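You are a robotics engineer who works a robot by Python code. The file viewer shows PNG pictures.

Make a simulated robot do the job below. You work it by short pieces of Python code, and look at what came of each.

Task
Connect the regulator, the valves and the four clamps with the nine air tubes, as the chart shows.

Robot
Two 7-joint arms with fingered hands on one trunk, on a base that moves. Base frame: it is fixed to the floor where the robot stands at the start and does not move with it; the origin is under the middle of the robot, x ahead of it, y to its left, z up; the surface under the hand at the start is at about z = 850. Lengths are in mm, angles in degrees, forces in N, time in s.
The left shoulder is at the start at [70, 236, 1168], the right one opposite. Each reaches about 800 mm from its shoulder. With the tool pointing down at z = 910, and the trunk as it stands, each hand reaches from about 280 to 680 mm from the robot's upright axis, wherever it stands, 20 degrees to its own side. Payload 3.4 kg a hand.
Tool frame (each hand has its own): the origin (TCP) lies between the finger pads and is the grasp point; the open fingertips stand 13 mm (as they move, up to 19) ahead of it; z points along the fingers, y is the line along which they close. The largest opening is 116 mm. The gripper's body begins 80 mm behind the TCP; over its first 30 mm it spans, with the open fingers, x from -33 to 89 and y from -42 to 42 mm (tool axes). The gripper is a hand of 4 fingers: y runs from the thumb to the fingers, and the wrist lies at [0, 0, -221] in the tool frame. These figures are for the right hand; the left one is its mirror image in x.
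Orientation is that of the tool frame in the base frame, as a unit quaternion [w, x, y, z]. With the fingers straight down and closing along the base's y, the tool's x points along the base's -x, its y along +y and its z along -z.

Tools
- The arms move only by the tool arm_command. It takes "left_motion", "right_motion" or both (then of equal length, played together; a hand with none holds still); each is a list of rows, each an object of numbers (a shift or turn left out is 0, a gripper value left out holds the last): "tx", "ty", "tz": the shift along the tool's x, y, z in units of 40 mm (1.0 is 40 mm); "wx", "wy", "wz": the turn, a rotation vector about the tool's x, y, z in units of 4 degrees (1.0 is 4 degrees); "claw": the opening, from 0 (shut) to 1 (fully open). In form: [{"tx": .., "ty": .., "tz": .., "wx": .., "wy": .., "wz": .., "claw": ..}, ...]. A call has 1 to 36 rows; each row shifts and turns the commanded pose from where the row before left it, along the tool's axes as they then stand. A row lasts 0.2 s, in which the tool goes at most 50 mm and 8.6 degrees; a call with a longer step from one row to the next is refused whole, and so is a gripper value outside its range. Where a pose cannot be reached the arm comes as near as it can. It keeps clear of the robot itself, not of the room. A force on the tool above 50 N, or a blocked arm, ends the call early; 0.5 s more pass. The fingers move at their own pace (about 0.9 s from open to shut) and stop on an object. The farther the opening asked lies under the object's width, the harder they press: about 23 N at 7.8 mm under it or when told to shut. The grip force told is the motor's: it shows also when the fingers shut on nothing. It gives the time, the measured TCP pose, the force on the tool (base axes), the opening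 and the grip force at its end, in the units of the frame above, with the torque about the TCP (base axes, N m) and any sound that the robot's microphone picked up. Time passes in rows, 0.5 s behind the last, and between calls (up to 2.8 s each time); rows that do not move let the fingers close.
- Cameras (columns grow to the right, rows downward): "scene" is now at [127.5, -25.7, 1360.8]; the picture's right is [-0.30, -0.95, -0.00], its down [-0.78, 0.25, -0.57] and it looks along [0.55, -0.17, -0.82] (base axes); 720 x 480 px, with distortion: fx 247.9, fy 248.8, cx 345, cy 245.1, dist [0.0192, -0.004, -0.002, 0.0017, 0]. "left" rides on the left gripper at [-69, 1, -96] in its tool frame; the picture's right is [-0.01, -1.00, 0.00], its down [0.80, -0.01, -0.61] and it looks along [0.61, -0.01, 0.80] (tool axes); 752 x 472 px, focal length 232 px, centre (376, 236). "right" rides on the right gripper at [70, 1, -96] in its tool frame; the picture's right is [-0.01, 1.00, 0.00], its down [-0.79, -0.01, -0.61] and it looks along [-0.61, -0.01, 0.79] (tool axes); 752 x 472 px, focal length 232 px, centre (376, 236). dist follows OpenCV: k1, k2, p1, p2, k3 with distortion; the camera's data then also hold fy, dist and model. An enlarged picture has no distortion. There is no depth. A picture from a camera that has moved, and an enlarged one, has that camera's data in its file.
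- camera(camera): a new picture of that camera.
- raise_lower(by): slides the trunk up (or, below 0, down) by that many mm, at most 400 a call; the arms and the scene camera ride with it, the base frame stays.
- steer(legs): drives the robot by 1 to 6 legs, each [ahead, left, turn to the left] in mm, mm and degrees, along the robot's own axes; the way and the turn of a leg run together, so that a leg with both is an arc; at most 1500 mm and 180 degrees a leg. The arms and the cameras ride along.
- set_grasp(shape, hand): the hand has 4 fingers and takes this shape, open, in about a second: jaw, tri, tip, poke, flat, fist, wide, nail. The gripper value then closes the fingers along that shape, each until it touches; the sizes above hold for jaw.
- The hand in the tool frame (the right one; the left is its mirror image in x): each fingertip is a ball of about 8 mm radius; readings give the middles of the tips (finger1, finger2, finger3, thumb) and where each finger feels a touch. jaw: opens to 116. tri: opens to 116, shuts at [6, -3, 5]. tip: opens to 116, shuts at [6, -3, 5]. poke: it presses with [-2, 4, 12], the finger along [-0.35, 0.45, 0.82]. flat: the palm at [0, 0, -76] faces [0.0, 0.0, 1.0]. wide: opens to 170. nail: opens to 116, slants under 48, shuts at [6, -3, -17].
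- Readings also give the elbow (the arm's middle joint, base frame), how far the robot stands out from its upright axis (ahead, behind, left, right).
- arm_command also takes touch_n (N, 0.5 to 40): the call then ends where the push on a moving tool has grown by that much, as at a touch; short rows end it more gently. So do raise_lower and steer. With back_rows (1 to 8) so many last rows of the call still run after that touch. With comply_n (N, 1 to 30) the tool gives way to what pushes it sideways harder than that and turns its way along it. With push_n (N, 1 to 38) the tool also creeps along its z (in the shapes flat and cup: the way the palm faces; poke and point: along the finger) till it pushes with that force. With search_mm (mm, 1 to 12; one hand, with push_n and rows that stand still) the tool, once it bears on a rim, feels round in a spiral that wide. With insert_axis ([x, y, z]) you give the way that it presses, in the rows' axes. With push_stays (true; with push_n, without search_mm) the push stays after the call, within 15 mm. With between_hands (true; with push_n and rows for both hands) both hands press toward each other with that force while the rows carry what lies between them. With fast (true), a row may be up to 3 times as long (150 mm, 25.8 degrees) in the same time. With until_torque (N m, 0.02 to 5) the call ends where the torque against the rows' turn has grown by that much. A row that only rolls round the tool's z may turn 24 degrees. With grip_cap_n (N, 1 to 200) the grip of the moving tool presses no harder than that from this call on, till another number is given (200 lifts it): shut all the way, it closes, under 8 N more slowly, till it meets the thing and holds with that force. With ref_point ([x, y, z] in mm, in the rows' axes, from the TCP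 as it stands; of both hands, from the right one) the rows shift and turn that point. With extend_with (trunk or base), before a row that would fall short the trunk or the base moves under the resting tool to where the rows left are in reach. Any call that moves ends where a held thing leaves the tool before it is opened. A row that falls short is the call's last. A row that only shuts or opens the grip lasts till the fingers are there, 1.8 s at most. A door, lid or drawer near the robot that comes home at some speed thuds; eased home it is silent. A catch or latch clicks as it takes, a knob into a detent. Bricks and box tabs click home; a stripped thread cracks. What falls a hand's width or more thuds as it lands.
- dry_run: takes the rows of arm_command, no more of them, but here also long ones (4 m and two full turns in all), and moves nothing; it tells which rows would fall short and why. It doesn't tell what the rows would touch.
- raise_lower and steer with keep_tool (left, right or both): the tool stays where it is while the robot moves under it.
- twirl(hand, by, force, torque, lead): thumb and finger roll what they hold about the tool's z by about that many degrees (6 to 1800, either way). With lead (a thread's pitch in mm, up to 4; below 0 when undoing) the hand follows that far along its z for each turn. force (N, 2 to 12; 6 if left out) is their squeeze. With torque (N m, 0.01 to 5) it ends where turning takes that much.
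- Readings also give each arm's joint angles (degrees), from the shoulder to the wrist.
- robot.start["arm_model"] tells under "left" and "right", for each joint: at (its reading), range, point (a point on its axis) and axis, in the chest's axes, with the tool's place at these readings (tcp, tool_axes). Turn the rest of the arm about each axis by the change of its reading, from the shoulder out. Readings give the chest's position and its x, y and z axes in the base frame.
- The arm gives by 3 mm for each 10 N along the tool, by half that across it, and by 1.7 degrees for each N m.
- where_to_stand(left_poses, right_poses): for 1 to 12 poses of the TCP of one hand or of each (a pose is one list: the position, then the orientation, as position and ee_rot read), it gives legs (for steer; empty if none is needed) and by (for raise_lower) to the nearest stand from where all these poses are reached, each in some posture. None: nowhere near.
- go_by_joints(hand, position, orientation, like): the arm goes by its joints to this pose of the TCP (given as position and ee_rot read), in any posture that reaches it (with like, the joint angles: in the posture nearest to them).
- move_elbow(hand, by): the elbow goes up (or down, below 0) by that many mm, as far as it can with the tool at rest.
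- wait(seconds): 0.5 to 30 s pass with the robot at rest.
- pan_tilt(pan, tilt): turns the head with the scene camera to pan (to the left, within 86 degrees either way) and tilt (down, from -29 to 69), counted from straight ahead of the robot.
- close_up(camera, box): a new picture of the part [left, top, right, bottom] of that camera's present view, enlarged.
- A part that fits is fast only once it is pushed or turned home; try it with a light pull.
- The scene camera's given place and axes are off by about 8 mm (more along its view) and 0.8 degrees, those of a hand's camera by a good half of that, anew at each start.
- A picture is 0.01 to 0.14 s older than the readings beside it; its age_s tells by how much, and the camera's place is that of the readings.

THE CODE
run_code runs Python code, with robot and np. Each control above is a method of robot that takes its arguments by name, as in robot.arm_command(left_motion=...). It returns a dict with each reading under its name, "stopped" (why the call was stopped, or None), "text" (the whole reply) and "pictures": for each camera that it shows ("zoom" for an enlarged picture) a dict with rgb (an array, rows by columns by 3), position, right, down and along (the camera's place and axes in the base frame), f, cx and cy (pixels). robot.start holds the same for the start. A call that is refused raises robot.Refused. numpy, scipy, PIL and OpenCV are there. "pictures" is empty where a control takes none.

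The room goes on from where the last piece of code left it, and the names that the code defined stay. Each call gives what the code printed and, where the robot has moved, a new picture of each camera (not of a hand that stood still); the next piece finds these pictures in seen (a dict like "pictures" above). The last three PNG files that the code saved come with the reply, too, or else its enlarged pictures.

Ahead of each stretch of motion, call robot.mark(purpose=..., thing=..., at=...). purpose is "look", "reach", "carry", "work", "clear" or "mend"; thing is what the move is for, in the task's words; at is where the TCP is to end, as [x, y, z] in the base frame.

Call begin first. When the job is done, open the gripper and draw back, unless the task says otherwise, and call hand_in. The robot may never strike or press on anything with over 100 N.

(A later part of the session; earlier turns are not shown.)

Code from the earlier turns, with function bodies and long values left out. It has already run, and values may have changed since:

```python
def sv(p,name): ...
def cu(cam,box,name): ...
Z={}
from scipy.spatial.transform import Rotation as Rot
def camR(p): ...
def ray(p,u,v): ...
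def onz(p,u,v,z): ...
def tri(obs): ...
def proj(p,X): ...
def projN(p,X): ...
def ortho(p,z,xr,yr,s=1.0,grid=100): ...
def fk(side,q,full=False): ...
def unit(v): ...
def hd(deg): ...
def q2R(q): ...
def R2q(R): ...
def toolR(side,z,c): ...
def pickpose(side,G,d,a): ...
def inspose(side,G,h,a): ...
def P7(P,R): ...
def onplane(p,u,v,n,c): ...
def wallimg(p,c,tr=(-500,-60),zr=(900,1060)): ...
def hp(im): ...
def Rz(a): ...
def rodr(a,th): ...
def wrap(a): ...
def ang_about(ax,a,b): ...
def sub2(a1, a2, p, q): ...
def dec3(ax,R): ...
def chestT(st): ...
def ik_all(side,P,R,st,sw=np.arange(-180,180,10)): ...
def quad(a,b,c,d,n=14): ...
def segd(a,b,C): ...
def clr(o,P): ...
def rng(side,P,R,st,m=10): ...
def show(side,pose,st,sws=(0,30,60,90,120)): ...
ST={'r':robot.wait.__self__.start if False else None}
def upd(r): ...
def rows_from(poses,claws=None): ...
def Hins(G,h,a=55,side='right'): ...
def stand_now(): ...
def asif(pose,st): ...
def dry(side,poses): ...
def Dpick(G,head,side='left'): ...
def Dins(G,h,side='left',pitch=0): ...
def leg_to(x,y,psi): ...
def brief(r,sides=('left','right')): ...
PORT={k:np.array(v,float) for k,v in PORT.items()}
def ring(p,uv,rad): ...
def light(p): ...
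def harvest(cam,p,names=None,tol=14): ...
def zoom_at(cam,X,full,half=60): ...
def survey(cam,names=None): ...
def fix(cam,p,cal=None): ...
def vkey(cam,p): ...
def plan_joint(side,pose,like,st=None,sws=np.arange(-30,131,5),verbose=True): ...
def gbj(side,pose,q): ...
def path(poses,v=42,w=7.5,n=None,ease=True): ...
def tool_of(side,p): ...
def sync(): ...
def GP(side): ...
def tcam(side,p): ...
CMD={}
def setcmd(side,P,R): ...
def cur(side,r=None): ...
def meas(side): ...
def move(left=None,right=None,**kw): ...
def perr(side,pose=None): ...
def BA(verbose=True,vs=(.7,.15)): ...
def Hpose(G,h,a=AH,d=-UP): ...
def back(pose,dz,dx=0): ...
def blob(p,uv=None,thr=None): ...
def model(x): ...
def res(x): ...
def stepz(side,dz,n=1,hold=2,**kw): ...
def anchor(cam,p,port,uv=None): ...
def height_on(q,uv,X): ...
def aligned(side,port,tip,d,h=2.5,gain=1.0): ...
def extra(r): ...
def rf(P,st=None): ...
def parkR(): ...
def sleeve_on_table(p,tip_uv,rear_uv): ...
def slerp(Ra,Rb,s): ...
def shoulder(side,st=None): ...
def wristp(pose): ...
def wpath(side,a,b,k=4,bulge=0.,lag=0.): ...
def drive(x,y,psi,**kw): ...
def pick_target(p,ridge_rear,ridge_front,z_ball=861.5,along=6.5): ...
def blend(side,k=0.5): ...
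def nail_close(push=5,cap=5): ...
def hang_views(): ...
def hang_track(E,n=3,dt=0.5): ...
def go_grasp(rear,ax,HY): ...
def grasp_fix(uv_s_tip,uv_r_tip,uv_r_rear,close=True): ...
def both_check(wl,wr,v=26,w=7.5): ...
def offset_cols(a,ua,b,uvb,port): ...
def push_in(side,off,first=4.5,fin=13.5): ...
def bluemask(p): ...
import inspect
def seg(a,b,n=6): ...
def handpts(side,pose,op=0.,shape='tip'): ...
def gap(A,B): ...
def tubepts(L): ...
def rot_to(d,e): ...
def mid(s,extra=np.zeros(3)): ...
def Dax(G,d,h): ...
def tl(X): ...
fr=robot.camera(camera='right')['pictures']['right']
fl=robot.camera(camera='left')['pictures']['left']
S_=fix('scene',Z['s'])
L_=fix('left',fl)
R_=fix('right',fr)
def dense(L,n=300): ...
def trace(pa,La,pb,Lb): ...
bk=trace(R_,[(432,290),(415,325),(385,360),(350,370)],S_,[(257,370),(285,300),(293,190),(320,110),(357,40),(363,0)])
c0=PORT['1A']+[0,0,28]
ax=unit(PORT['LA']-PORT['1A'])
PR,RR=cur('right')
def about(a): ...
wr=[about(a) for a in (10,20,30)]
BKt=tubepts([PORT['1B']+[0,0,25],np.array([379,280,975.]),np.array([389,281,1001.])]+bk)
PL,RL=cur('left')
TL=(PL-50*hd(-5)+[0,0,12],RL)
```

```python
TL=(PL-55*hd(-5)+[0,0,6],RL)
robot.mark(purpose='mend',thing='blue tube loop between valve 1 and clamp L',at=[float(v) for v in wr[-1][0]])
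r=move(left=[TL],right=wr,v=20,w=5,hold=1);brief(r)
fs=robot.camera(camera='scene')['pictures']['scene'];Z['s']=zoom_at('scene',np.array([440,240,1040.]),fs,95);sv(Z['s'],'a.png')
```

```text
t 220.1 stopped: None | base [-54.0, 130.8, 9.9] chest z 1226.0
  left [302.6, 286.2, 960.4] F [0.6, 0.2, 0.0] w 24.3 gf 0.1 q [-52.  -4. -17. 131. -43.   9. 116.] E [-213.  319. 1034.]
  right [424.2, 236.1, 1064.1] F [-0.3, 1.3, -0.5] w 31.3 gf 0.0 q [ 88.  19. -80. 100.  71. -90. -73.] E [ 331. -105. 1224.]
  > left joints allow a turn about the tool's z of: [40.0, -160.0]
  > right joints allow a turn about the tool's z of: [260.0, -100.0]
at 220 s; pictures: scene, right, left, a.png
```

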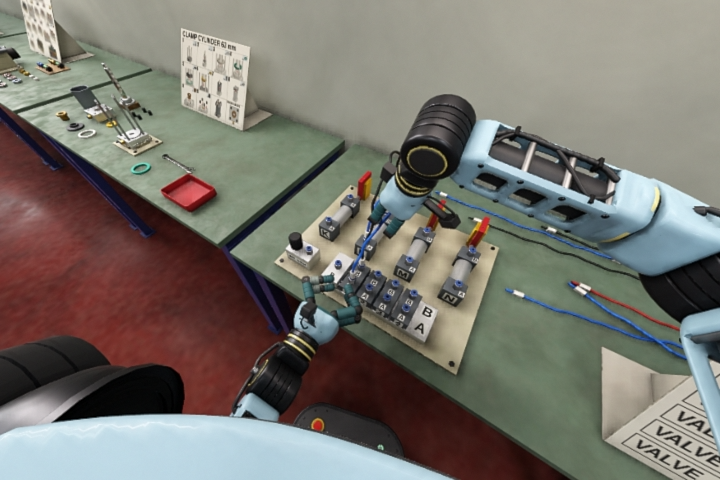

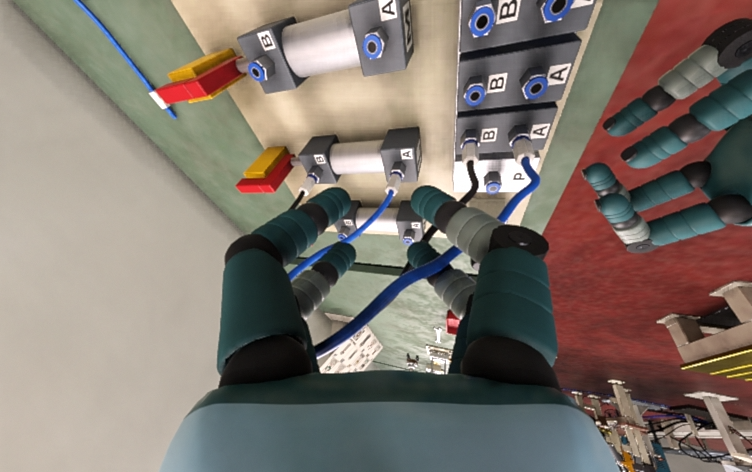

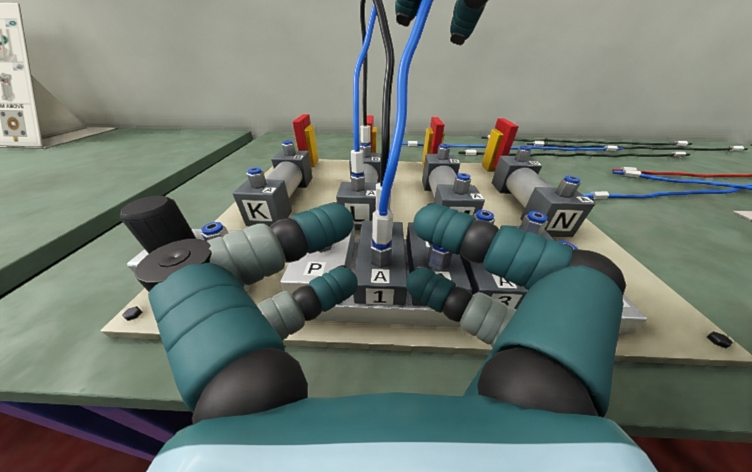

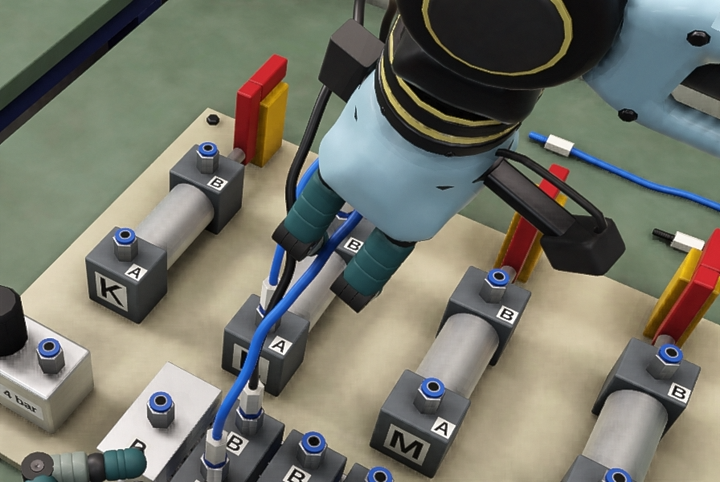

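```python
PR,RR=cur('right');T1=(PR-80*RR[:,2],RR)
robot.mark(purpose='clear',thing='blue tube loop',at=[float(v) for v in T1[0]])
r=move(right=[(PR-6*RR[:,2],RR),T1],rclaw=72,v=14,hold=0);brief(r,['right'])
fs=robot.camera(camera='scene')['pictures']['scene'];Z['s']=zoom_at('scene',np.array([440,240,1040.]),fs,95);sv(Z['s'],'a.png')
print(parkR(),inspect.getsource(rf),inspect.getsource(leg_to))
```

```text
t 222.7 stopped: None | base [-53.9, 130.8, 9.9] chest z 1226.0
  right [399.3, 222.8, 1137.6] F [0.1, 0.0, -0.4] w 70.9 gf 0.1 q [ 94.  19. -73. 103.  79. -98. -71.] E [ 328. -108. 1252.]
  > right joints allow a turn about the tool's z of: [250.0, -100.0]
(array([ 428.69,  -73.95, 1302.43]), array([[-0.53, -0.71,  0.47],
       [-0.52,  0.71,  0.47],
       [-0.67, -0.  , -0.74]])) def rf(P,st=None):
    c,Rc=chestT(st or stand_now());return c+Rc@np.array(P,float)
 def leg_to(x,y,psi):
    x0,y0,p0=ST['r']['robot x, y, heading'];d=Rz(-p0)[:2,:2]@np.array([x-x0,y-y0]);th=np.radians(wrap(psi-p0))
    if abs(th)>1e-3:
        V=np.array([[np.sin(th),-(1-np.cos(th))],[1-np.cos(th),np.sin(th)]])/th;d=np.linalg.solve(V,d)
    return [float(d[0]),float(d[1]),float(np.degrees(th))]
at 223 s; pictures: scene, right, a.png
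```

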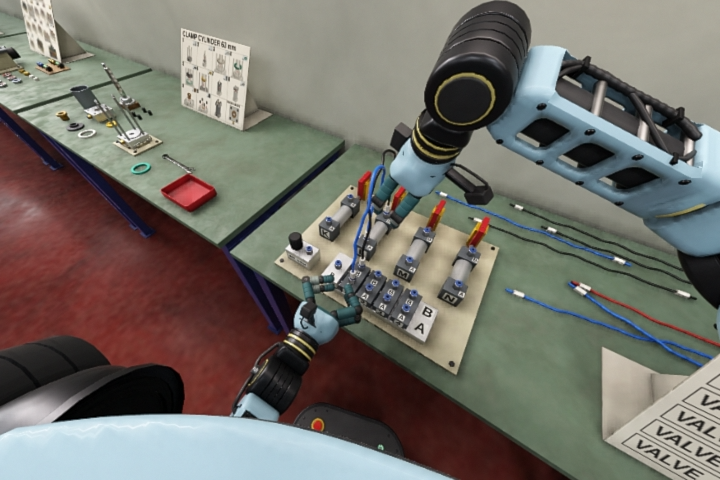

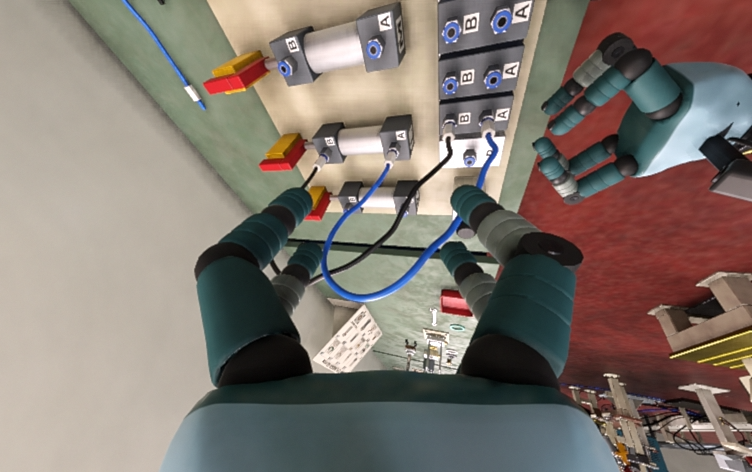

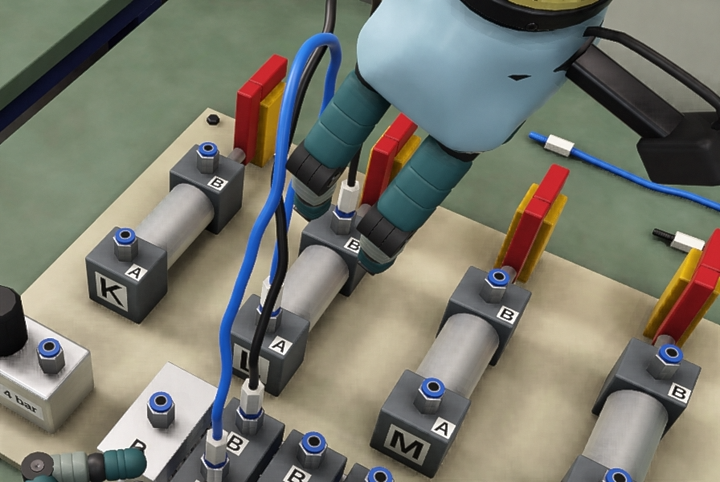

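```python
fs=robot.camera(camera='scene')['pictures']['scene']
Z['t1']=zoom_at('scene',np.array([740,25,856.]),fs,30);sv(Z['t1'],'a.png')
Z['t2']=zoom_at('scene',np.array([720,-150,856.]),fs,140);sv(Z['t2'],'b.png')
print(stand_now(),shoulder('left'),shoulder('right'))
```

```text
(-52.4, 130.2, 9.9, 1226.0) [ -26.71  376.18 1226.  ] [  54.48  -88.99 1226.  ]
at 223 s; pictures: a.png, b.png
```

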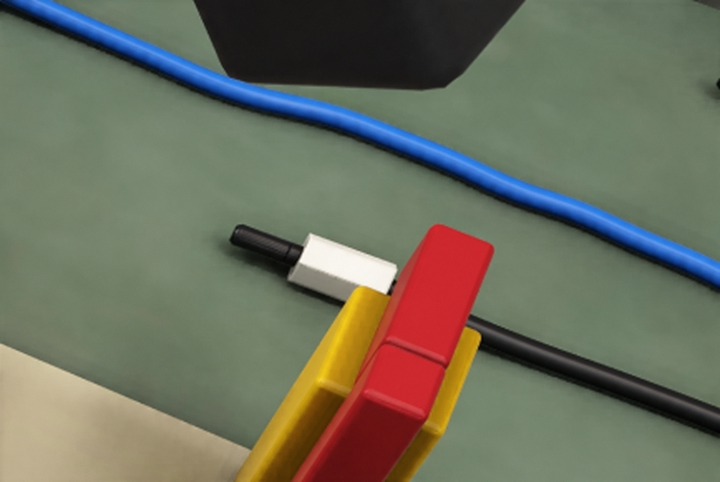

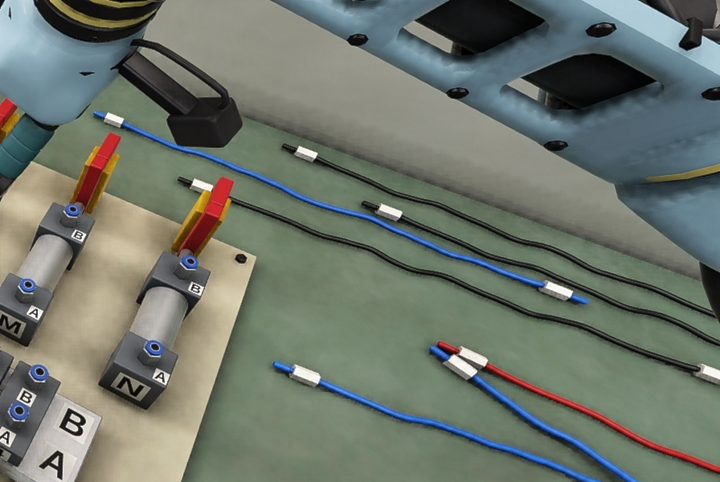

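```python
rr,dd_,head=sleeve_on_table(fix('scene',Z['t1']),(235,235),(390,281));Gk=rr+6.5*dd_;print(Gk,head)
sP=(75,-75,-30,1226.);pre=Dpick(Gk+[0,0,135],head)
print('prepick wrist dist',np.linalg.norm(wristp(pre)-shoulder('left',sP)),np.linalg.norm(wristp(Dpick(Gk+[0,0,5.5],head))-shoulder('left',sP)))
show('left',pre,sP,(0,30,60,90))
TLt=Dins([335,235,1010],-8,pitch=32);print('travel',np.linalg.norm(wristp(TLt)-shoulder('left')),wristp(TLt));show('left',TLt,stand_now(),(0,30,60,90))
TLt=Dins([300,225,1030],-18,pitch=20);print('travel',np.linalg.norm(wristp(TLt)-shoulder('left')),wristp(TLt));show('left',TLt,stand_now(),(0,30,60,90))
TLt=Dins([310,250,1020],-8,pitch=0);print('travel',np.linalg.norm(wristp(TLt)-shoulder('left')),wristp(TLt));show('left',TLt,stand_now(),(0,30,60,90))
```

```text
tip [733.26  57.02 856.  ] rear [734.15  18.09 856.  ] len 38.9 head 91.3
[733.99  25.06 856.  ] 91.30005364678938
prepick wrist dist 491.44018981799087 516.0047578931254
    60 [  55.   50.  -40.   76.   63. -104.   43.] E [ 496.  186. 1135.] clr 221
    60 [  55.   50.  -40.   76. -117.  104. -137.] E [ 496.  186. 1135.] clr 221
    90 [ 85.  59. -88.  76.  88. -87.  48.] E [ 505.  206. 1212.] clr 298
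    90 [  85.   59.  -88.   76.  -92.   87. -132.] E [ 505.  206. 1212.] clr 298
travel 250.0391381668734 [ 173.48  257.7  1134.32]
    0 [ -6.   5. -40. 141. -20. -77. 107.] E [-36. 382. 951.] clr 37
    0 [ -6.   5. -40. 141. 160.  77. -73.] E [-36. 382. 951.] clr 37
    30 [ 16.  26. -53. 141. -10. -84. 133.] E [ 41. 487. 984.] clr 70
    60 [ 47.  38. -77. 141.   1. -86. 160.] E [ 119.  551. 1072.] clr 158
travel 207.76068370430497 [ 123.69  282.29 1117.69]
travel 250.2304715218472 [ 107.79  278.42 1039.  ]
    0 [-26.  25. -40. 141. -63. -32. 150.] E [-135.  455.  986.] clr 72
    0 [-26.  25. -40. 141. 117.  32. -31.] E [-135.  455.  986.] clr 72
    30 [  1.  43. -63. 141. -63. -56. 167.] E [ -38.  545. 1009.] clr 95
    30 [  1.  43. -63. 141. 117.  56. -13.] E [ -38.  545. 1009.] clr 95
    60 [  43.   48. -100.  141.  125.   79.    2.] E [  76.  580. 1072.] clr 158
    90 [  78.   35. -131.  141.  -42.  -99. -160.] E [ 175.  551. 1158.] clr 244
    90 [  78.   35. -131.  141.  138.   99.   20.] E [ 175.  551. 1158.] clr 244
at 223 s; pictures: none, as the robot has not moved
```

```python
TLt=Dins([310,228,1000],-8,pitch=8);print(np.linalg.norm(wristp(TLt)-shoulder('left')))
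PL,RL=cur('left');wl=[(PL+[2,-25,28],slerp(RL,TLt[1],0.5)),TLt]
B1=tubepts([PORT['1A'],np.array([340,282,952.]),np.array([337,278,986.]),np.array([360,275,1030.])]);B1=(B1[0],B1[1]+3)
print([gap(handpts('left',p,24,'nail'),B1).round() for p in path([(PL,RL)]+wl,20,6)])
robot.mark(purpose='reach',thing='black tube for valve 4 B to clamp M B',at=[float(v) for v in pre[0]])
r=move(left=wl,right=[parkR()],rclaw=34,v=45,w=8);brief(r)
r=drive(75,-75,-30);brief(r)
fs=robot.camera(camera='scene')['pictures']['scene'];Z['t1']=zoom_at('scene',Gk,fs,30);sv(Z['t1'],'a.png')
```

```text
256.5122347353772
[np.float64(39.0), np.float64(39.0), np.float64(36.0), np.float64(33.0), np.float64(27.0), np.float64(23.0), np.float64(21.0)]
t 225.7 stopped: None | base [-54.0, 130.8, 9.9] chest z 1223.2
  left [331.4, 226.1, 1016.0] F [-0.4, 0.4, -0.8] w 24.3 gf 0.2 q [-37.   4. -36. 140. -41. -26. 111.] E [-174.  352.  993.]
  right [427.8, -73.9, 1301.5] F [-0.5, -0.3, -1.1] w 33.0 gf 0.0 q [ 92.  77. -43. 112. 107. -93. -83.] E [ 179. -336. 1247.]
  > left joints allow a turn about the tool's z of: [360.0, -20.0]
  > right joints allow a turn about the tool's z of: [250.0, -90.0]
t 232.2 stopped: None | base [73.1, -76.9, -30.4] chest z 1224.0
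  left [426.4, -250.4, 1015.3] F [-0.2, 0.2, 0.9] w 24.2 gf 0.2 q [-37.   4. -36. 140. -41. -26. 111.] E [127. 172. 990.]
  right [306.3, -541.2, 1300.7] F [-0.3, -0.5, 0.0] w 33.0 gf 0.1 q [ 92.  77. -43. 112. 107. -93. -83.] E [ -54. -582. 1249.]
at 232 s; pictures: scene, right, left, a.png
```

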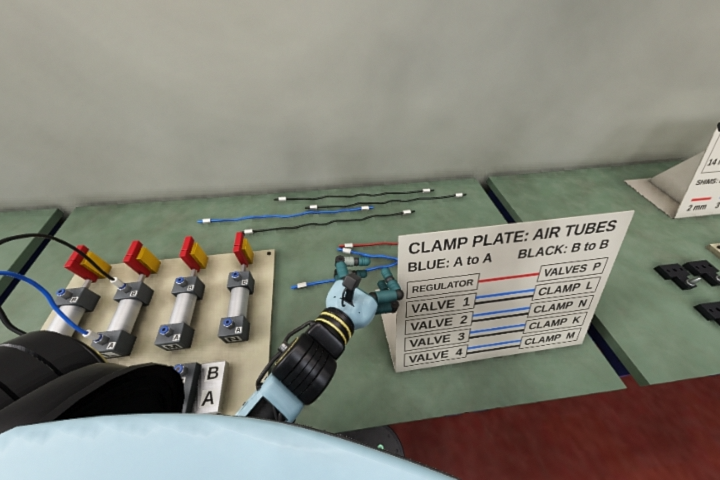

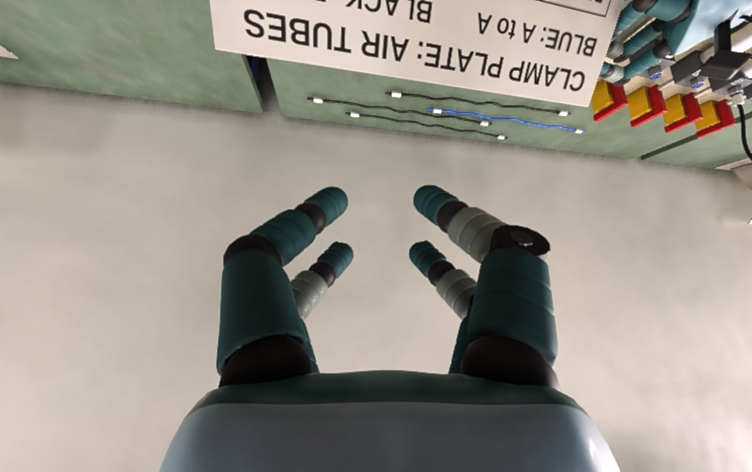

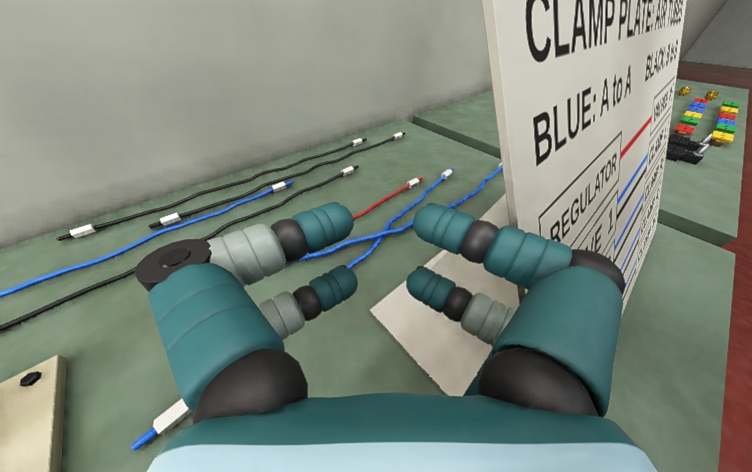

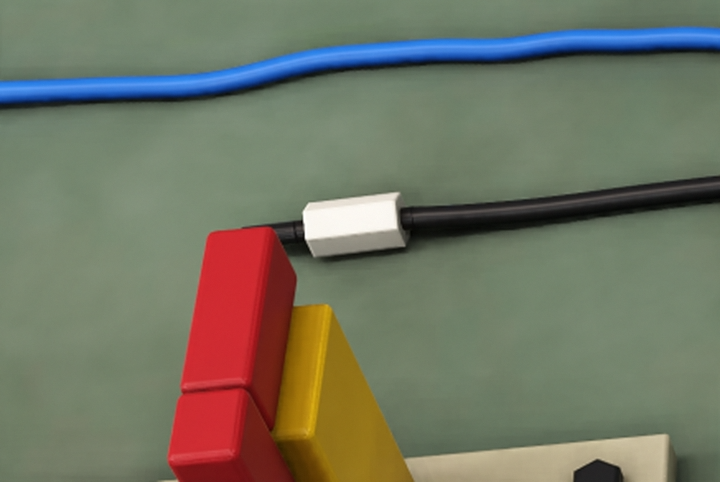

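```python
S_=fix('scene',fs)
for X in ([417,-267,1115],[367,-673,1115],[272,-246,850],[222,-655,850]): print(X,proj(S_,np.array(X,float)).round())
print(onz(S_,395,372,850),onz(S_,575,343,850),onz(S_,398,235,1115),onz(S_,633,211,1115))
cu('scene',[340,230,440,380],'a.png')
H=handpts('left',meas('left'),24,'nail');E=np.array(seg([272,-246,850],[417,-267,1115],60));print(gap(H,(E,np.ones(60))))
L_=fix('left',seen['left']);print([proj(L_,x).round() for x in E[::10]])
```

```text
[417, -267, 1115] [398. 236.]
[367, -673, 1115] [630. 212.]
[272, -246, 850] [392. 371.]
[222, -655, 850] [574. 345.]
[ 269.51 -251.65  850.  ] [ 224.87 -660.84  850.  ] [ 419.24 -268.56 1115.  ] [ 368.16 -681.34 1115.  ]
-11.646640620494058
[array([535., 503.]), array([531., 466.]), array([527., 418.]), array([520., 354.]), array([511., 262.]), array([497., 119.])]
at 232 s; pictures: a.png
```

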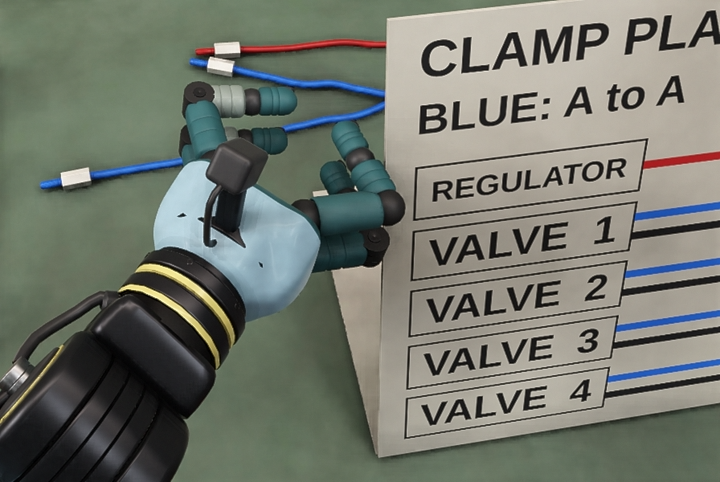

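```python
def chartpts():
    A,B,C,D=[np.array(x,float) for x in ([271,-248,850],[223,-658,850],[418,-267,1115],[368,-677,1115])]
    X=np.array([(1-t)*((1-s)*A+s*B)+t*((1-s)*C+s*D) for s in np.linspace(0,1,28) for t in np.linspace(0,1,26)]);return X,np.full(len(X),3.)
CHP=chartpts()
rr=onz(fix('scene',Z['t1']),406,219,856);ff=onz(fix('scene',Z['t1']),303,231,856);print(rr,ff,np.degrees(np.arctan2(*(ff-rr)[1::-1])))
head=86.;Gk=0.5*(Gk+rr+6.5*hd(head));pre=Dpick(Gk+[0,0,135],head)
PL,RL=cur('left');w1=(PL+[8,50,18],RL);wl=[w1]+wpath('left',w1,pre,k=4,bulge=20,lag=0.6)
for p in path([(PL,RL)]+wl,42,7.5): print(p[0].round(),gap(handpts('left',p,24,'nail'),CHP).round(),np.linalg.norm(wristp(p)-shoulder('left')).round(),handpts('left',p,24,'nail')[0][:,2].min().round())
move(left=wl,dryonly=True)
```

```text
[731.12  17.94 856.  ] [733.34  42.63 856.  ] 84.86391688766979
[ 427. -252. 1016.] -10.0 256.0 999.0
[ 427. -231. 1024.] 5.0 236.0 1008.0
[ 439. -204. 1032.] 33.0 211.0 1015.0
[ 464. -224. 1007.] 19.0 240.0 992.0
[ 489. -241.  982.] 42.0 272.0 967.0
[ 519. -248.  958.] 78.0 298.0 944.0
[ 553. -247.  937.] 112.0 322.0 925.0
[ 589. -246.  920.] 144.0 351.0 910.0
[ 619. -242.  915.] 158.0 374.0 907.0
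[ 644. -228.  915.] 178.0 392.0 910.0
[ 665. -202.  916.] 206.0 408.0 913.0
[ 683. -172.  916.] 236.0 424.0 917.0
[ 696. -144.  918.] 261.0 439.0 922.0
[ 708. -114.  924.] 285.0 453.0 931.0
[718. -82. 935.] 310.0 466.0 945.0
[726. -47. 950.] 327.0 477.0 963.0
[730. -11. 966.] 343.0 486.0 982.0
[731.   6. 974.] 350.0 488.0 991.0
17 rows; left hand would fall short: row 2 (row 2: joint 4 at its end (1 is at the shoulder); short by 33.0 mm and 1.0 degrees; another posture of the arm reaches the last pose; with extend_with the robot looks for a place from which the rows are in reach)
left fingertips at the last pose, as now bent (base frame): [[750.0, -13.0, 990.0], [752.0, 25.0, 991.0], [712.0, 27.0, 991.0], [710.0, -11.0, 990.0]]
at 232 s; pictures: scene
```

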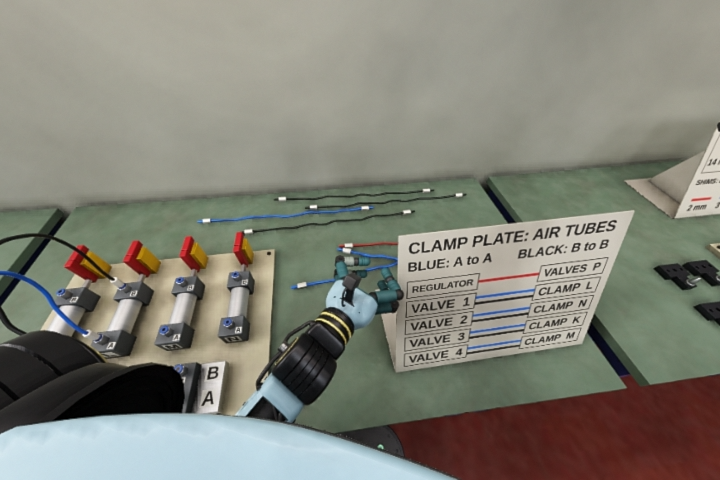

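```python
G_=PL+RL@GP('left');print(G_)
w1=Dins(G_+[-3,46,4],-37,pitch=3);w2=Dins([520,-150,1000],-28,pitch=16)
wl=[w1,w2,(np.array([665,-70,985.]),slerp(w2[1],pre[1],0.55)),pre]
for p in path([(PL,RL)]+wl,42,7.5): print(p[0].round(),gap(handpts('left',p,24,'nail'),CHP).round(),np.linalg.norm(wristp(p)-shoulder('left')).round(),handpts('left',p,24,'nail')[0][:,2].min().round())
move(left=wl,dryonly=True)
```

```text
[ 413.38 -236.89  999.49]
[ 427. -252. 1016.] -10.0 256.0 999.0
[ 425. -233. 1019.] -1.0 251.0 1002.0
[ 425. -205. 1022.] 18.0 250.0 1004.0
[ 450. -185. 1020.] 35.0 236.0 1003.0
[ 489. -175. 1018.] 58.0 232.0 1002.0
[ 529. -165. 1015.] 90.0 236.0 1000.0
[ 557. -151. 1011.] 120.0 233.0 998.0
[ 578. -138. 1007.] 144.0 235.0 995.0
[ 597. -126. 1003.] 167.0 245.0 992.0
[ 614. -113.  998.] 189.0 260.0 990.0
[ 630. -101.  994.] 210.0 280.0 988.0
[644. -89. 990.] 229.0 303.0 986.0
[658. -77. 986.] 248.0 327.0 985.0
[671. -64. 984.] 267.0 353.0 985.0
[684. -51. 981.] 286.0 380.0 985.0
[696. -39. 979.] 304.0 407.0 986.0
[708. -26. 977.] 321.0 432.0 987.0
[718. -13. 976.] 334.0 456.0 988.0
[728.  -0. 974.] 345.0 479.0 990.0
[731.   6. 974.] 350.0 488.0 991.0
19 rows; left hand would fall short: row 4, 6, 7, 8, 9, 10, 11, 12, 13, 14, 15, 16, 17, 18, 19 (row 4: joint 4 at its end (1 is at the shoulder); short by 32.0 mm and 3.0 degrees; another posture of the arm reaches the last pose; with extend_with the robot looks for a place from which the rows are in reach)
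left fingertips at the last pose, as now bent (base frame): [[750.0, -13.0, 990.0], [752.0, 25.0, 991.0], [712.0, 27.0, 991.0], [710.0, -11.0, 990.0]]
at 232 s; pictures: scene
```

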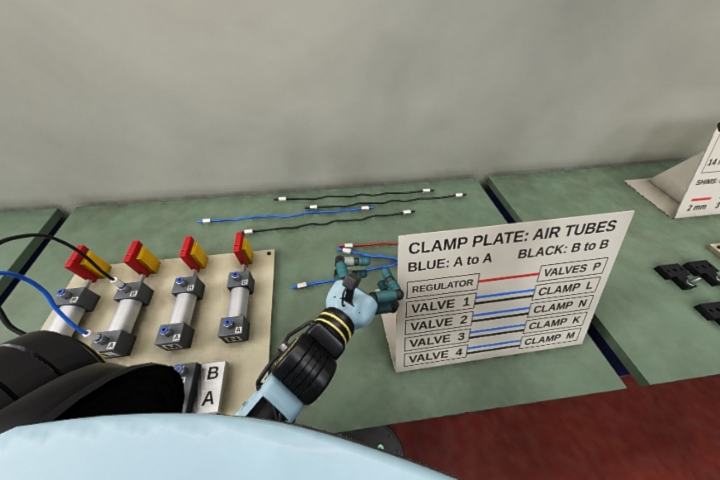

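```python
w1=Dins(G_+[-2,44,2],-36,pitch=1);w2=Dins([530,-178,995],-28,pitch=6)
wl=[w1,w2,(np.array([690,-95,985.]),slerp(w2[1],pre[1],0.5)),pre]
def report(side,wl,op=24,shape='nail',obs=None,v=42,w=7.5,st=None):
    for p in path([cur(side)]+wl,v,w):
        H=handpts(side,p,op,shape);print(p[0].round(),'chart',gap(H,CHP).round(),'wrist',np.linalg.norm(wristp(p)-shoulder(side,st)).round(),'low',(H[0][:,2]-H[1]).min().round(),'' if obs is None else gap(H,obs).round())
report('left',wl)
move(left=wl,dryonly=True)
```

```text
[ 427. -252. 1016.] chart -10.0 wrist 256.0 low 990.0 
[ 426. -234. 1018.] chart -2.0 wrist 253.0 low 986.0 
[ 426. -209. 1020.] chart 15.0 wrist 256.0 low 974.0 
[ 448. -197. 1019.] chart 23.0 wrist 259.0 low 974.0 
[ 489. -193. 1016.] chart 45.0 wrist 263.0 low 977.0 
[ 530. -190. 1014.] chart 78.0 wrist 273.0 low 979.0 
[ 563. -182. 1010.] chart 110.0 wrist 274.0 low 983.0 
[ 590. -172. 1006.] chart 137.0 wrist 272.0 low 981.0 
[ 614. -160. 1002.] chart 164.0 wrist 276.0 low 978.0 
[ 637. -146.  998.] chart 190.0 wrist 288.0 low 976.0 
[ 656. -131.  993.] chart 214.0 wrist 304.0 low 973.0 
[ 673. -116.  989.] chart 236.0 wrist 323.0 low 972.0 
[ 686. -101.  986.] chart 255.0 wrist 343.0 low 971.0 
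[695. -87. 984.] chart 271.0 wrist 363.0 low 972.0 
[704. -73. 982.] chart 287.0 wrist 384.0 low 973.0 
[712. -59. 980.] chart 302.0 wrist 406.0 low 974.0 
[719. -45. 978.] chart 317.0 wrist 428.0 low 975.0 
[725. -30. 976.] chart 331.0 wrist 448.0 low 977.0 
[729. -16. 975.] chart 341.0 wrist 467.0 low 978.0 
[731.  -1. 974.] chart 348.0 wrist 482.0 low 981.0 
[731.   6. 974.] chart 350.0 wrist 488.0 low 982.0 
20 rows; every row is in reach
left fingertips at the last pose, as now bent (base frame): [[750.0, -14.0, 990.0], [753.0, 24.0, 991.0], [713.0, 27.0, 991.0], [710.0, -11.0, 990.0]]
at 232 s; pictures: scene
```

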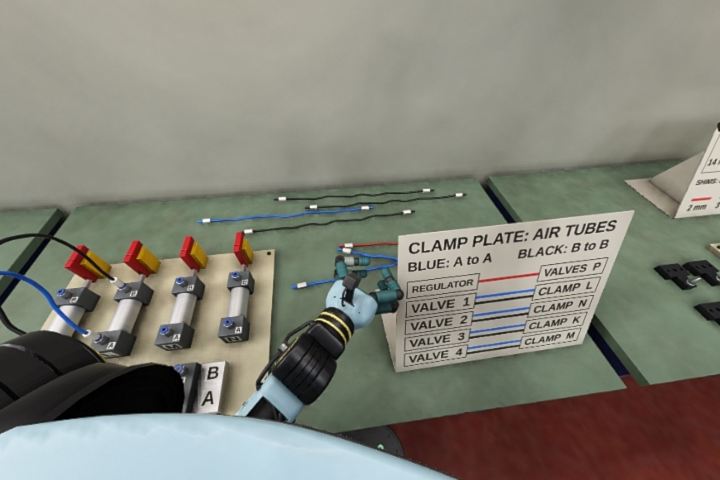

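```python
st=stand_now();pa=path([cur('left')]+wl,42,7.5)
for i in (0,2,5,8,11,14,17,20):
    sol=[o for o in ik_all('left',*pa[i],st,np.array([-40,-20,0,20,40,60]))];seen_=set();print(i,end=': ')
    for o in sol:
        if o[0] in seen_: continue
        seen_.add(o[0]);print(o[0],o[2].round(),round(o[1][5]),end=' | ')
    print()
q1=plan_joint('left',pre,np.array([60,52,-50,76,68,-100,44]))
```

```text
0: -40 [  78.  137. 1016.] -19 | -20 [150. 180. 983.] -29 | 0 [235. 204. 972.] -43 | 20 [324. 207. 983.] -57 | 40 [ 406.  188. 1016.] -71 | 60 [ 470.  150. 1066.] 84 | 
2: -40 [  86.  185. 1024.] -18 | -20 [164. 219. 995.] -36 | 0 [252. 231. 985.] -54 | 20 [341. 219. 995.] -71 | 40 [ 418.  185. 1024.] 87 | 60 [ 476.  132. 1069.] 102 | 
5: -40 [  79.   78. 1011.] -14 | -20 [135. 139. 979.] -27 | 0 [208. 186. 968.] -42 | 20 [291. 214. 979.] -57 | 40 [ 374.  220. 1011.] -71 | 60 [ 445.  202. 1060.] 85 | 
8: -20 [175.  43. 965.] -51 | 0 [217. 119. 952.] -50 | 20 [272. 186. 965.] -50 | 40 [ 334.  236. 1003.] -52 | 60 [ 396.  263. 1060.] -55 | 
11: -20 [285.  -1. 968.] -86 | 0 [304.  79. 954.] -81 | 20 [332. 156. 968.] -74 | 40 [ 366.  222. 1008.] -65 | 60 [ 400.  267. 1069.] -55 | 
14: -40 [ 365.  -69. 1034.] -106 | -20 [372.  -4. 997.] -107 | 0 [384.  69. 984.] -103 | 20 [400. 141. 997.] -96 | 40 [ 418.  204. 1034.] -85 | 60 [ 436.  250. 1091.] -73 | 
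17: -40 [ 422.  -54. 1068.] -113 | 20 [ 451.  124. 1036.] -112 | 40 [ 463.  178. 1068.] -103 | 60 [ 474.  218. 1117.] -91 | 
20: -40 [ 449.  -44. 1091.] -114 | 40 [ 486.  154. 1091.] -114 | 60 [ 495.  187. 1133.] -104 | 
0.0 [ 426. -249. 1017.] W [ 280.  -86. 1048.] E [127. 172. 991.] off 3 clr 26 58
0.12 [ 424. -278.  956.] W [ 302. -106. 1022.] E [186. 171. 968.] off 66 clr 6 63
0.25 [ 441. -285.  892.] W [ 340. -120. 1000.] E [248. 168. 959.] off 129 clr 31 40
0.38 [ 481. -267.  839.] W [ 393. -128.  987.] E [310. 164. 964.] off 179 clr 18 32
0.5 [ 541. -228.  808.] W [ 460. -128.  989.] E [367. 162. 983.] off 204 clr 48 106
0.62 [ 608. -173.  808.] W [ 536. -118. 1010.] E [ 417.  163. 1014.] off 195 clr 100 185
0.75 [ 669. -111.  840.] W [ 613.  -94. 1054.] E [ 456.  168. 1054.] off 154 clr 140 264
0.88 [711. -50. 898.] W [ 681.  -53. 1117.] E [ 483.  178. 1099.] off 86 clr 185 337
1.0 [731.   6. 974.] W [ 731.    6. 1195.] E [ 496.  193. 1145.] off 0 clr 231 404
at 232 s; pictures: none, as the robot has not moved
```

```python
st=stand_now();st2=(st[0],st[1],st[2],1276.)
print('pick');show('left',Dpick(Gk+[0,0,5.5],head),st2,(30,60,90))
sI2=(-55,130,10,1276.)
for nm,side,p in (('4B','left',Dins(PORT['4B']+[0,0,17],-7,pitch=7)),('MB','right',Hpose(PORT['MB']+[0,0,17],55)),('MB hover','right',Hpose(PORT['MB']+[0,0,60],55))):
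    print(nm,np.linalg.norm(wristp(p)-shoulder(side,sI2)).round());show(side,p,sI2,(0,30,60))
```

```text
pick
    30 [ 33.  27.  -9.  59.  27. -91.  20.] E [ 448.  118. 1085.] clr 171
    30 [  33.   27.   -9.   59. -153.   91. -160.] E [ 448.  118. 1085.] clr 171
    60 [ 40.  41. -39.  59.  53. -82.  31.] E [ 473.  156. 1124.] clr 210
    60 [  40.   41.  -39.   59. -127.   82. -149.] E [ 473.  156. 1124.] clr 210
    90 [ 59.  49. -78.  59.  79. -70.  36.] E [ 498.  168. 1177.] clr 263
    90 [  59.   49.  -78.   59. -101.   70. -144.] E [ 498.  168. 1177.] clr 263
4B 407.0
    0 [ -6.   8. -56. 102. -76. -41. 168.] E [ -43.  390. 1002.] clr 88
    0 [ -6.   8. -56. 102. 104.  41. -12.] E [ -43.  390. 1002.] clr 88
    30 [ 17.  18. -79. 102. 118.  62.  -2.] E [  46.  446. 1021.] clr 107
    60 [  43.   17. -105.  102.  -47.  -80. -168.] E [ 137.  459. 1074.] clr 160
    60 [  43.   17. -105.  102.  133.   80.   12.] E [ 137.  459. 1074.] clr 160
MB 472.0
    0 [  28.   -4.   -7.   82.   24.  -76. -125.] E [ 198.  -41. 1048.] clr 134
    0 [  28.   -4.   -7.   82. -156.   76.   55.] E [ 198.  -41. 1048.] clr 134
    30 [  34.   16.  -30.   82.   42.  -65. -109.] E [ 231. -118. 1070.] clr 138
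    30 [  34.   16.  -30.   82. -138.   65.   71.] E [ 231. -118. 1070.] clr 138
    60 [ 50.  30. -58.  82.  59. -51. -95.] E [ 269. -170. 1128.] clr 104
    60 [  50.   30.  -58.   82. -121.   51.   85.] E [ 269. -170. 1128.] clr 104
MB hover 461.0
    0 [  30.   -4.   -7.   86.   24.  -82. -123.] E [ 209.  -37. 1056.] clr 142
    0 [  30.   -4.   -7.   86. -156.   82.   57.] E [ 209.  -37. 1056.] clr 142
    30 [  37.   16.  -29.   86.   43.  -71. -106.] E [ 241. -119. 1079.] clr 135
    30 [  37.   16.  -29.   86. -137.   71.   74.] E [ 241. -119. 1079.] clr 135
    60 [ 53.  32. -57.  86.  60. -56. -92.] E [ 276. -175. 1142.] clr 103
    60 [  53.   32.  -57.   86. -120.   56.   88.] E [ 276. -175. 1142.] clr 103
at 232 s; pictures: none, as the robot has not moved
```

```python
def lift(by,**kw):
    z0=ST['r']['chest position'][2];r=upd(robot.raise_lower(by=by,**kw));dz=r['chest position'][2]-z0
    for s in list(CMD):
        P,R=CMD[s];Pm,Rm=meas(s);P=P+[0,0,by] if not kw.get('keep_tool') else P
        CMD[s]=(0.5*(P+Pm) if np.linalg.norm(P-Pm)<5 else Pm,slerp(R,Rm,0.5))
    return r
r=lift(50);brief(r,['left'])
PL,RL=cur('left');G_=PL+RL@GP('left')
w1=Dins(G_+[8,40,-6],-38,pitch=5);w2=Dins([540,-175,1025],-28,pitch=12)
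w3=(np.array([690,-95,1000.]),slerp(w2[1],pre[1],0.5))
report('left',[w1,w2,w3,pre])
r=move(left=[w1,w2,w3],lclaw=23);brief(r,['left'])
```

```text
t 233.4 stopped: None | base [73.1, -76.8, -30.4] chest z 1271.8
  left [427.0, -251.5, 1064.0] F [-0.7, -0.1, 0.5] w 24.2 gf 0.0 q [-37.   4. -37. 140. -41. -26. 111.] E [ 127.  173. 1041.]
[ 427. -252. 1065.] chart -4.0 wrist 255.0 low 1040.0 
[ 429. -232. 1063.] chart 10.0 wrist 252.0 low 1035.0 
[ 439. -206. 1059.] chart 19.0 wrist 255.0 low 1025.0 
[ 478. -197. 1053.] chart 28.0 wrist 258.0 low 1027.0 
[ 518. -192. 1047.] chart 56.0 wrist 268.0 low 1022.0 
[ 558. -185. 1040.] chart 92.0 wrist 282.0 low 1016.0 
[ 585. -174. 1034.] chart 121.0 wrist 280.0 low 1010.0 
[ 609. -162. 1027.] chart 148.0 wrist 285.0 low 1005.0 
[ 632. -149. 1021.] chart 175.0 wrist 296.0 low 1001.0 
[ 652. -135. 1015.] chart 200.0 wrist 312.0 low 996.0 
[ 668. -120. 1009.] chart 223.0 wrist 331.0 low 993.0 
[ 682. -105. 1004.] chart 243.0 wrist 351.0 low 990.0 
[693. -91. 999.] chart 261.0 wrist 371.0 low 988.0 
[702. -77. 994.] chart 278.0 wrist 391.0 low 986.0 
[710. -62. 990.] chart 295.0 wrist 413.0 low 984.0 
[718. -47. 986.] chart 312.0 wrist 434.0 low 983.0 
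[724. -32. 982.] chart 328.0 wrist 454.0 low 983.0 
[729. -17. 978.] chart 341.0 wrist 473.0 low 982.0 
[731.  -1. 975.] chart 347.0 wrist 488.0 low 982.0 
[731.   6. 974.] chart 350.0 wrist 494.0 low 982.0 
t 236.8 stopped: None | base [73.1, -76.9, -30.4] chest z 1272.2
  left [689.7, -93.3, 1001.3] F [0.1, 0.4, 0.3] w 23.7 gf 0.0 q [  8.  48.  -8. 114.  46. -68.  79.] E [ 400.  239. 1094.]
  > left joints allow a turn about the tool's z of: [270.0, -140.0]
at 237 s; pictures: scene, right, left
```

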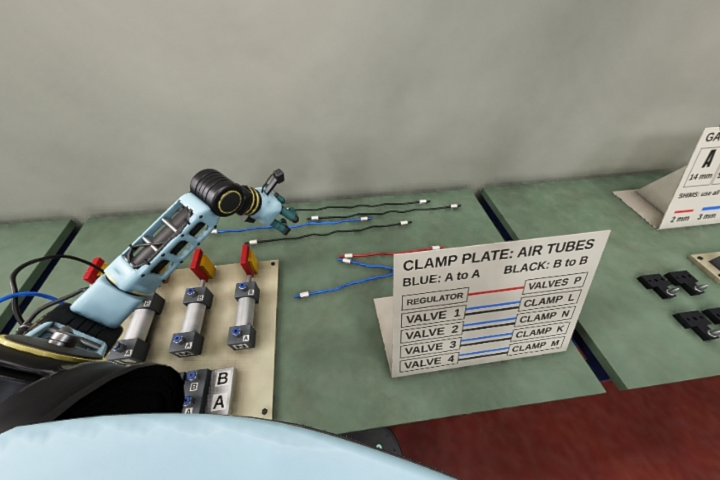

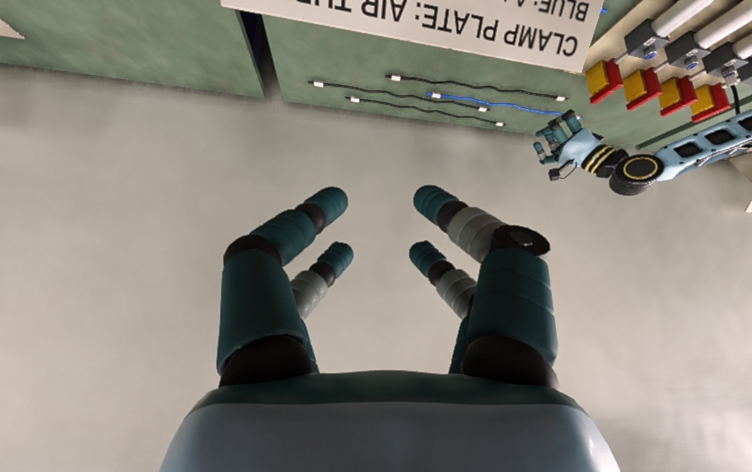

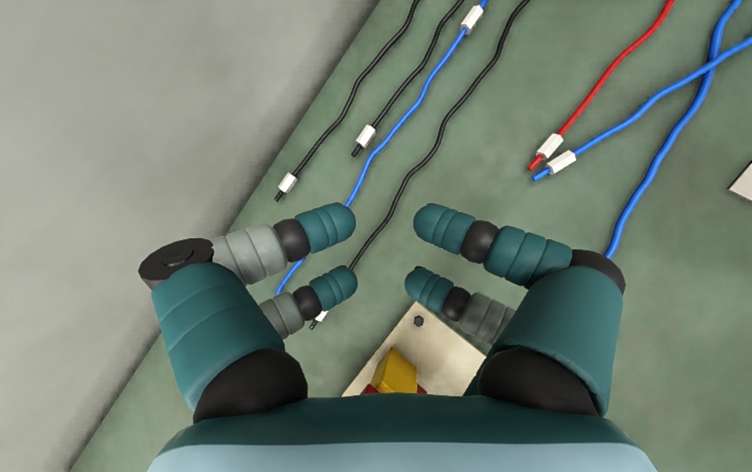

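```python
L_=fix('left',seen['left']);Z['sv1']=seen['left']
for nm,t_,r_ in (('k4',(277,199),(293,175)),('k3',(354,155),(371,127)),('b4R',(488,-3),(467,31)),('red',(531,168),(559,136)),('b3',(534,179),(574,155))):
    print(nm,end=' ');sleeve_on_table(L_,t_,r_)
r=move(left=[pre],hold=1);brief(r,['left']);perr('left')
Z['p']=cu('left',[316,215,436,305],'a.png')
```

```text
k4 tip [855.78 -57.19 856.  ] rear [851.09 -93.65 856.  ] len 36.8 head 82.7
k3 tip [ 791.31 -149.6   856.  ] rear [ 788.88 -187.39  856.  ] len 37.9 head 86.3
b4R tip [ 739.79 -363.93  856.  ] rear [ 742.23 -323.85  856.  ] len 40.2 head -93.5
red tip [ 613.34 -218.2   856.  ] rear [ 605.97 -257.76  856.  ] len 40.2 head 79.5
b3 tip [ 605.47 -209.44  856.  ] rear [ 584.95 -246.34  856.  ] len 42.2 head 60.9
t 239.3 stopped: None | base [73.1, -76.9, -30.4] chest z 1273.2
  left [730.2, 8.3, 975.0] F [-0.2, -1.1, 0.5] w 23.7 gf 0.1 q [  44.   48.  -30.   76.   56. -102.   36.] E [ 482.  181. 1151.]
  > left joints allow a turn about the tool's z of: [210.0, -150.0]
  err left [-1.3  2.5  1.3] [-0.1 -0.1  0. ]
at 239 s; pictures: scene, left, a.png
```

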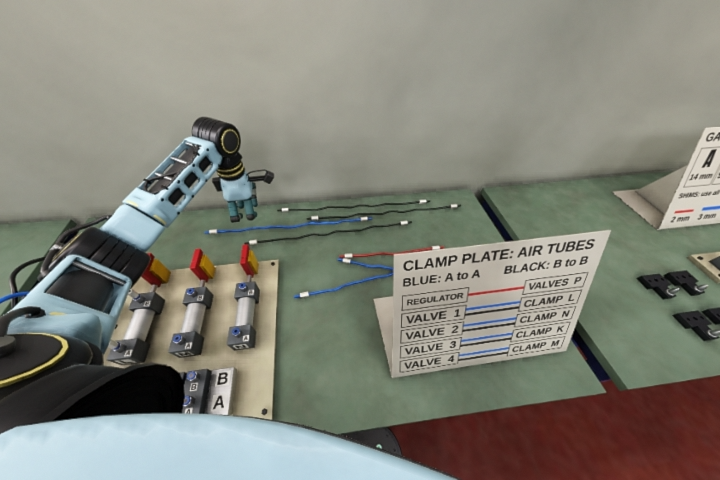

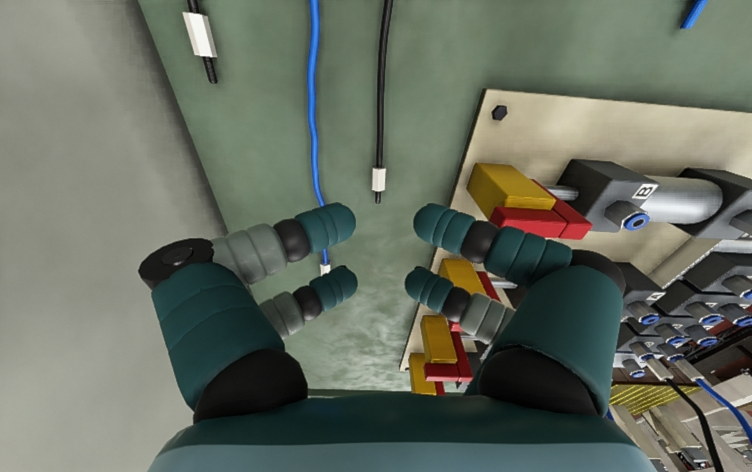

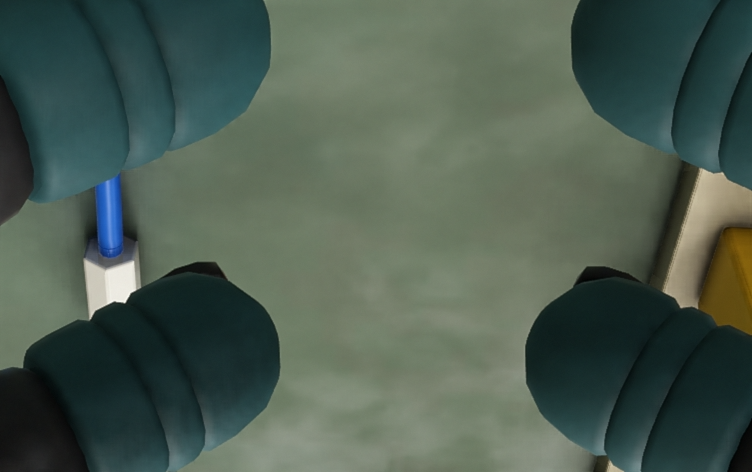

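```python
Z['p']=cu('left',[339,155,419,205],'a.png')
```

```text
at 239 s; pictures: a.png
```

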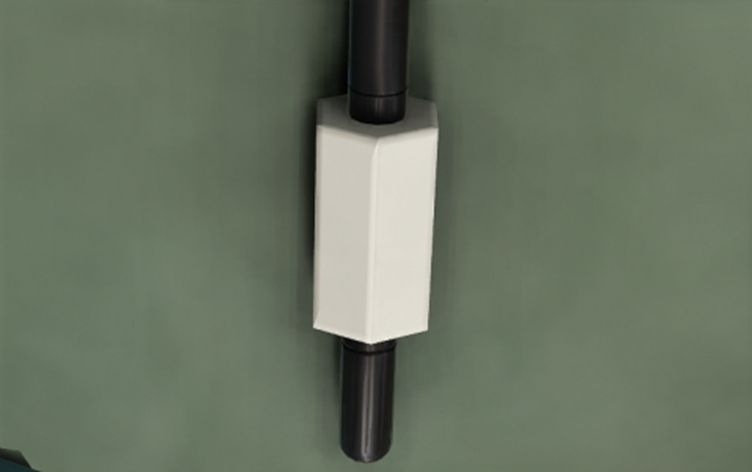

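```python
T=pick_target(Z['p'],(377,137),(371,343));print(T[0])
robot.mark(purpose='reach',thing='black tube for valve 4 B to clamp M B',at=[float(v) for v in T[0]])
r=move(left=[(T[0]+[0,0,22],T[1]),T],v=28,hold=1);brief(r,['left']);perr('left')
Z['p']=cu('left',[296,180,456,320],'a.png')
```

```text
sleeve len 22.3 pinch in tool [ 17.28   0.18 111.35] yaw 0.3
[731.43   4.07 843.55]
t 241.1 stopped: None | base [73.1, -76.9, -30.4] chest z 1273.3
  left [732.1, 3.5, 843.1] F [-0.3, -0.2, -0.2] w 23.7 gf 0.0 q [ 38.  39. -34.  60.  50. -84.  30.] E [ 467.  155. 1112.]
  > left joints allow a turn about the tool's z of: [200.0, -180.0]
  err left [ 0.7 -0.6 -0.5] [-0.1 -0.1  0.3]
at 241 s; pictures: scene, left, a.png
```

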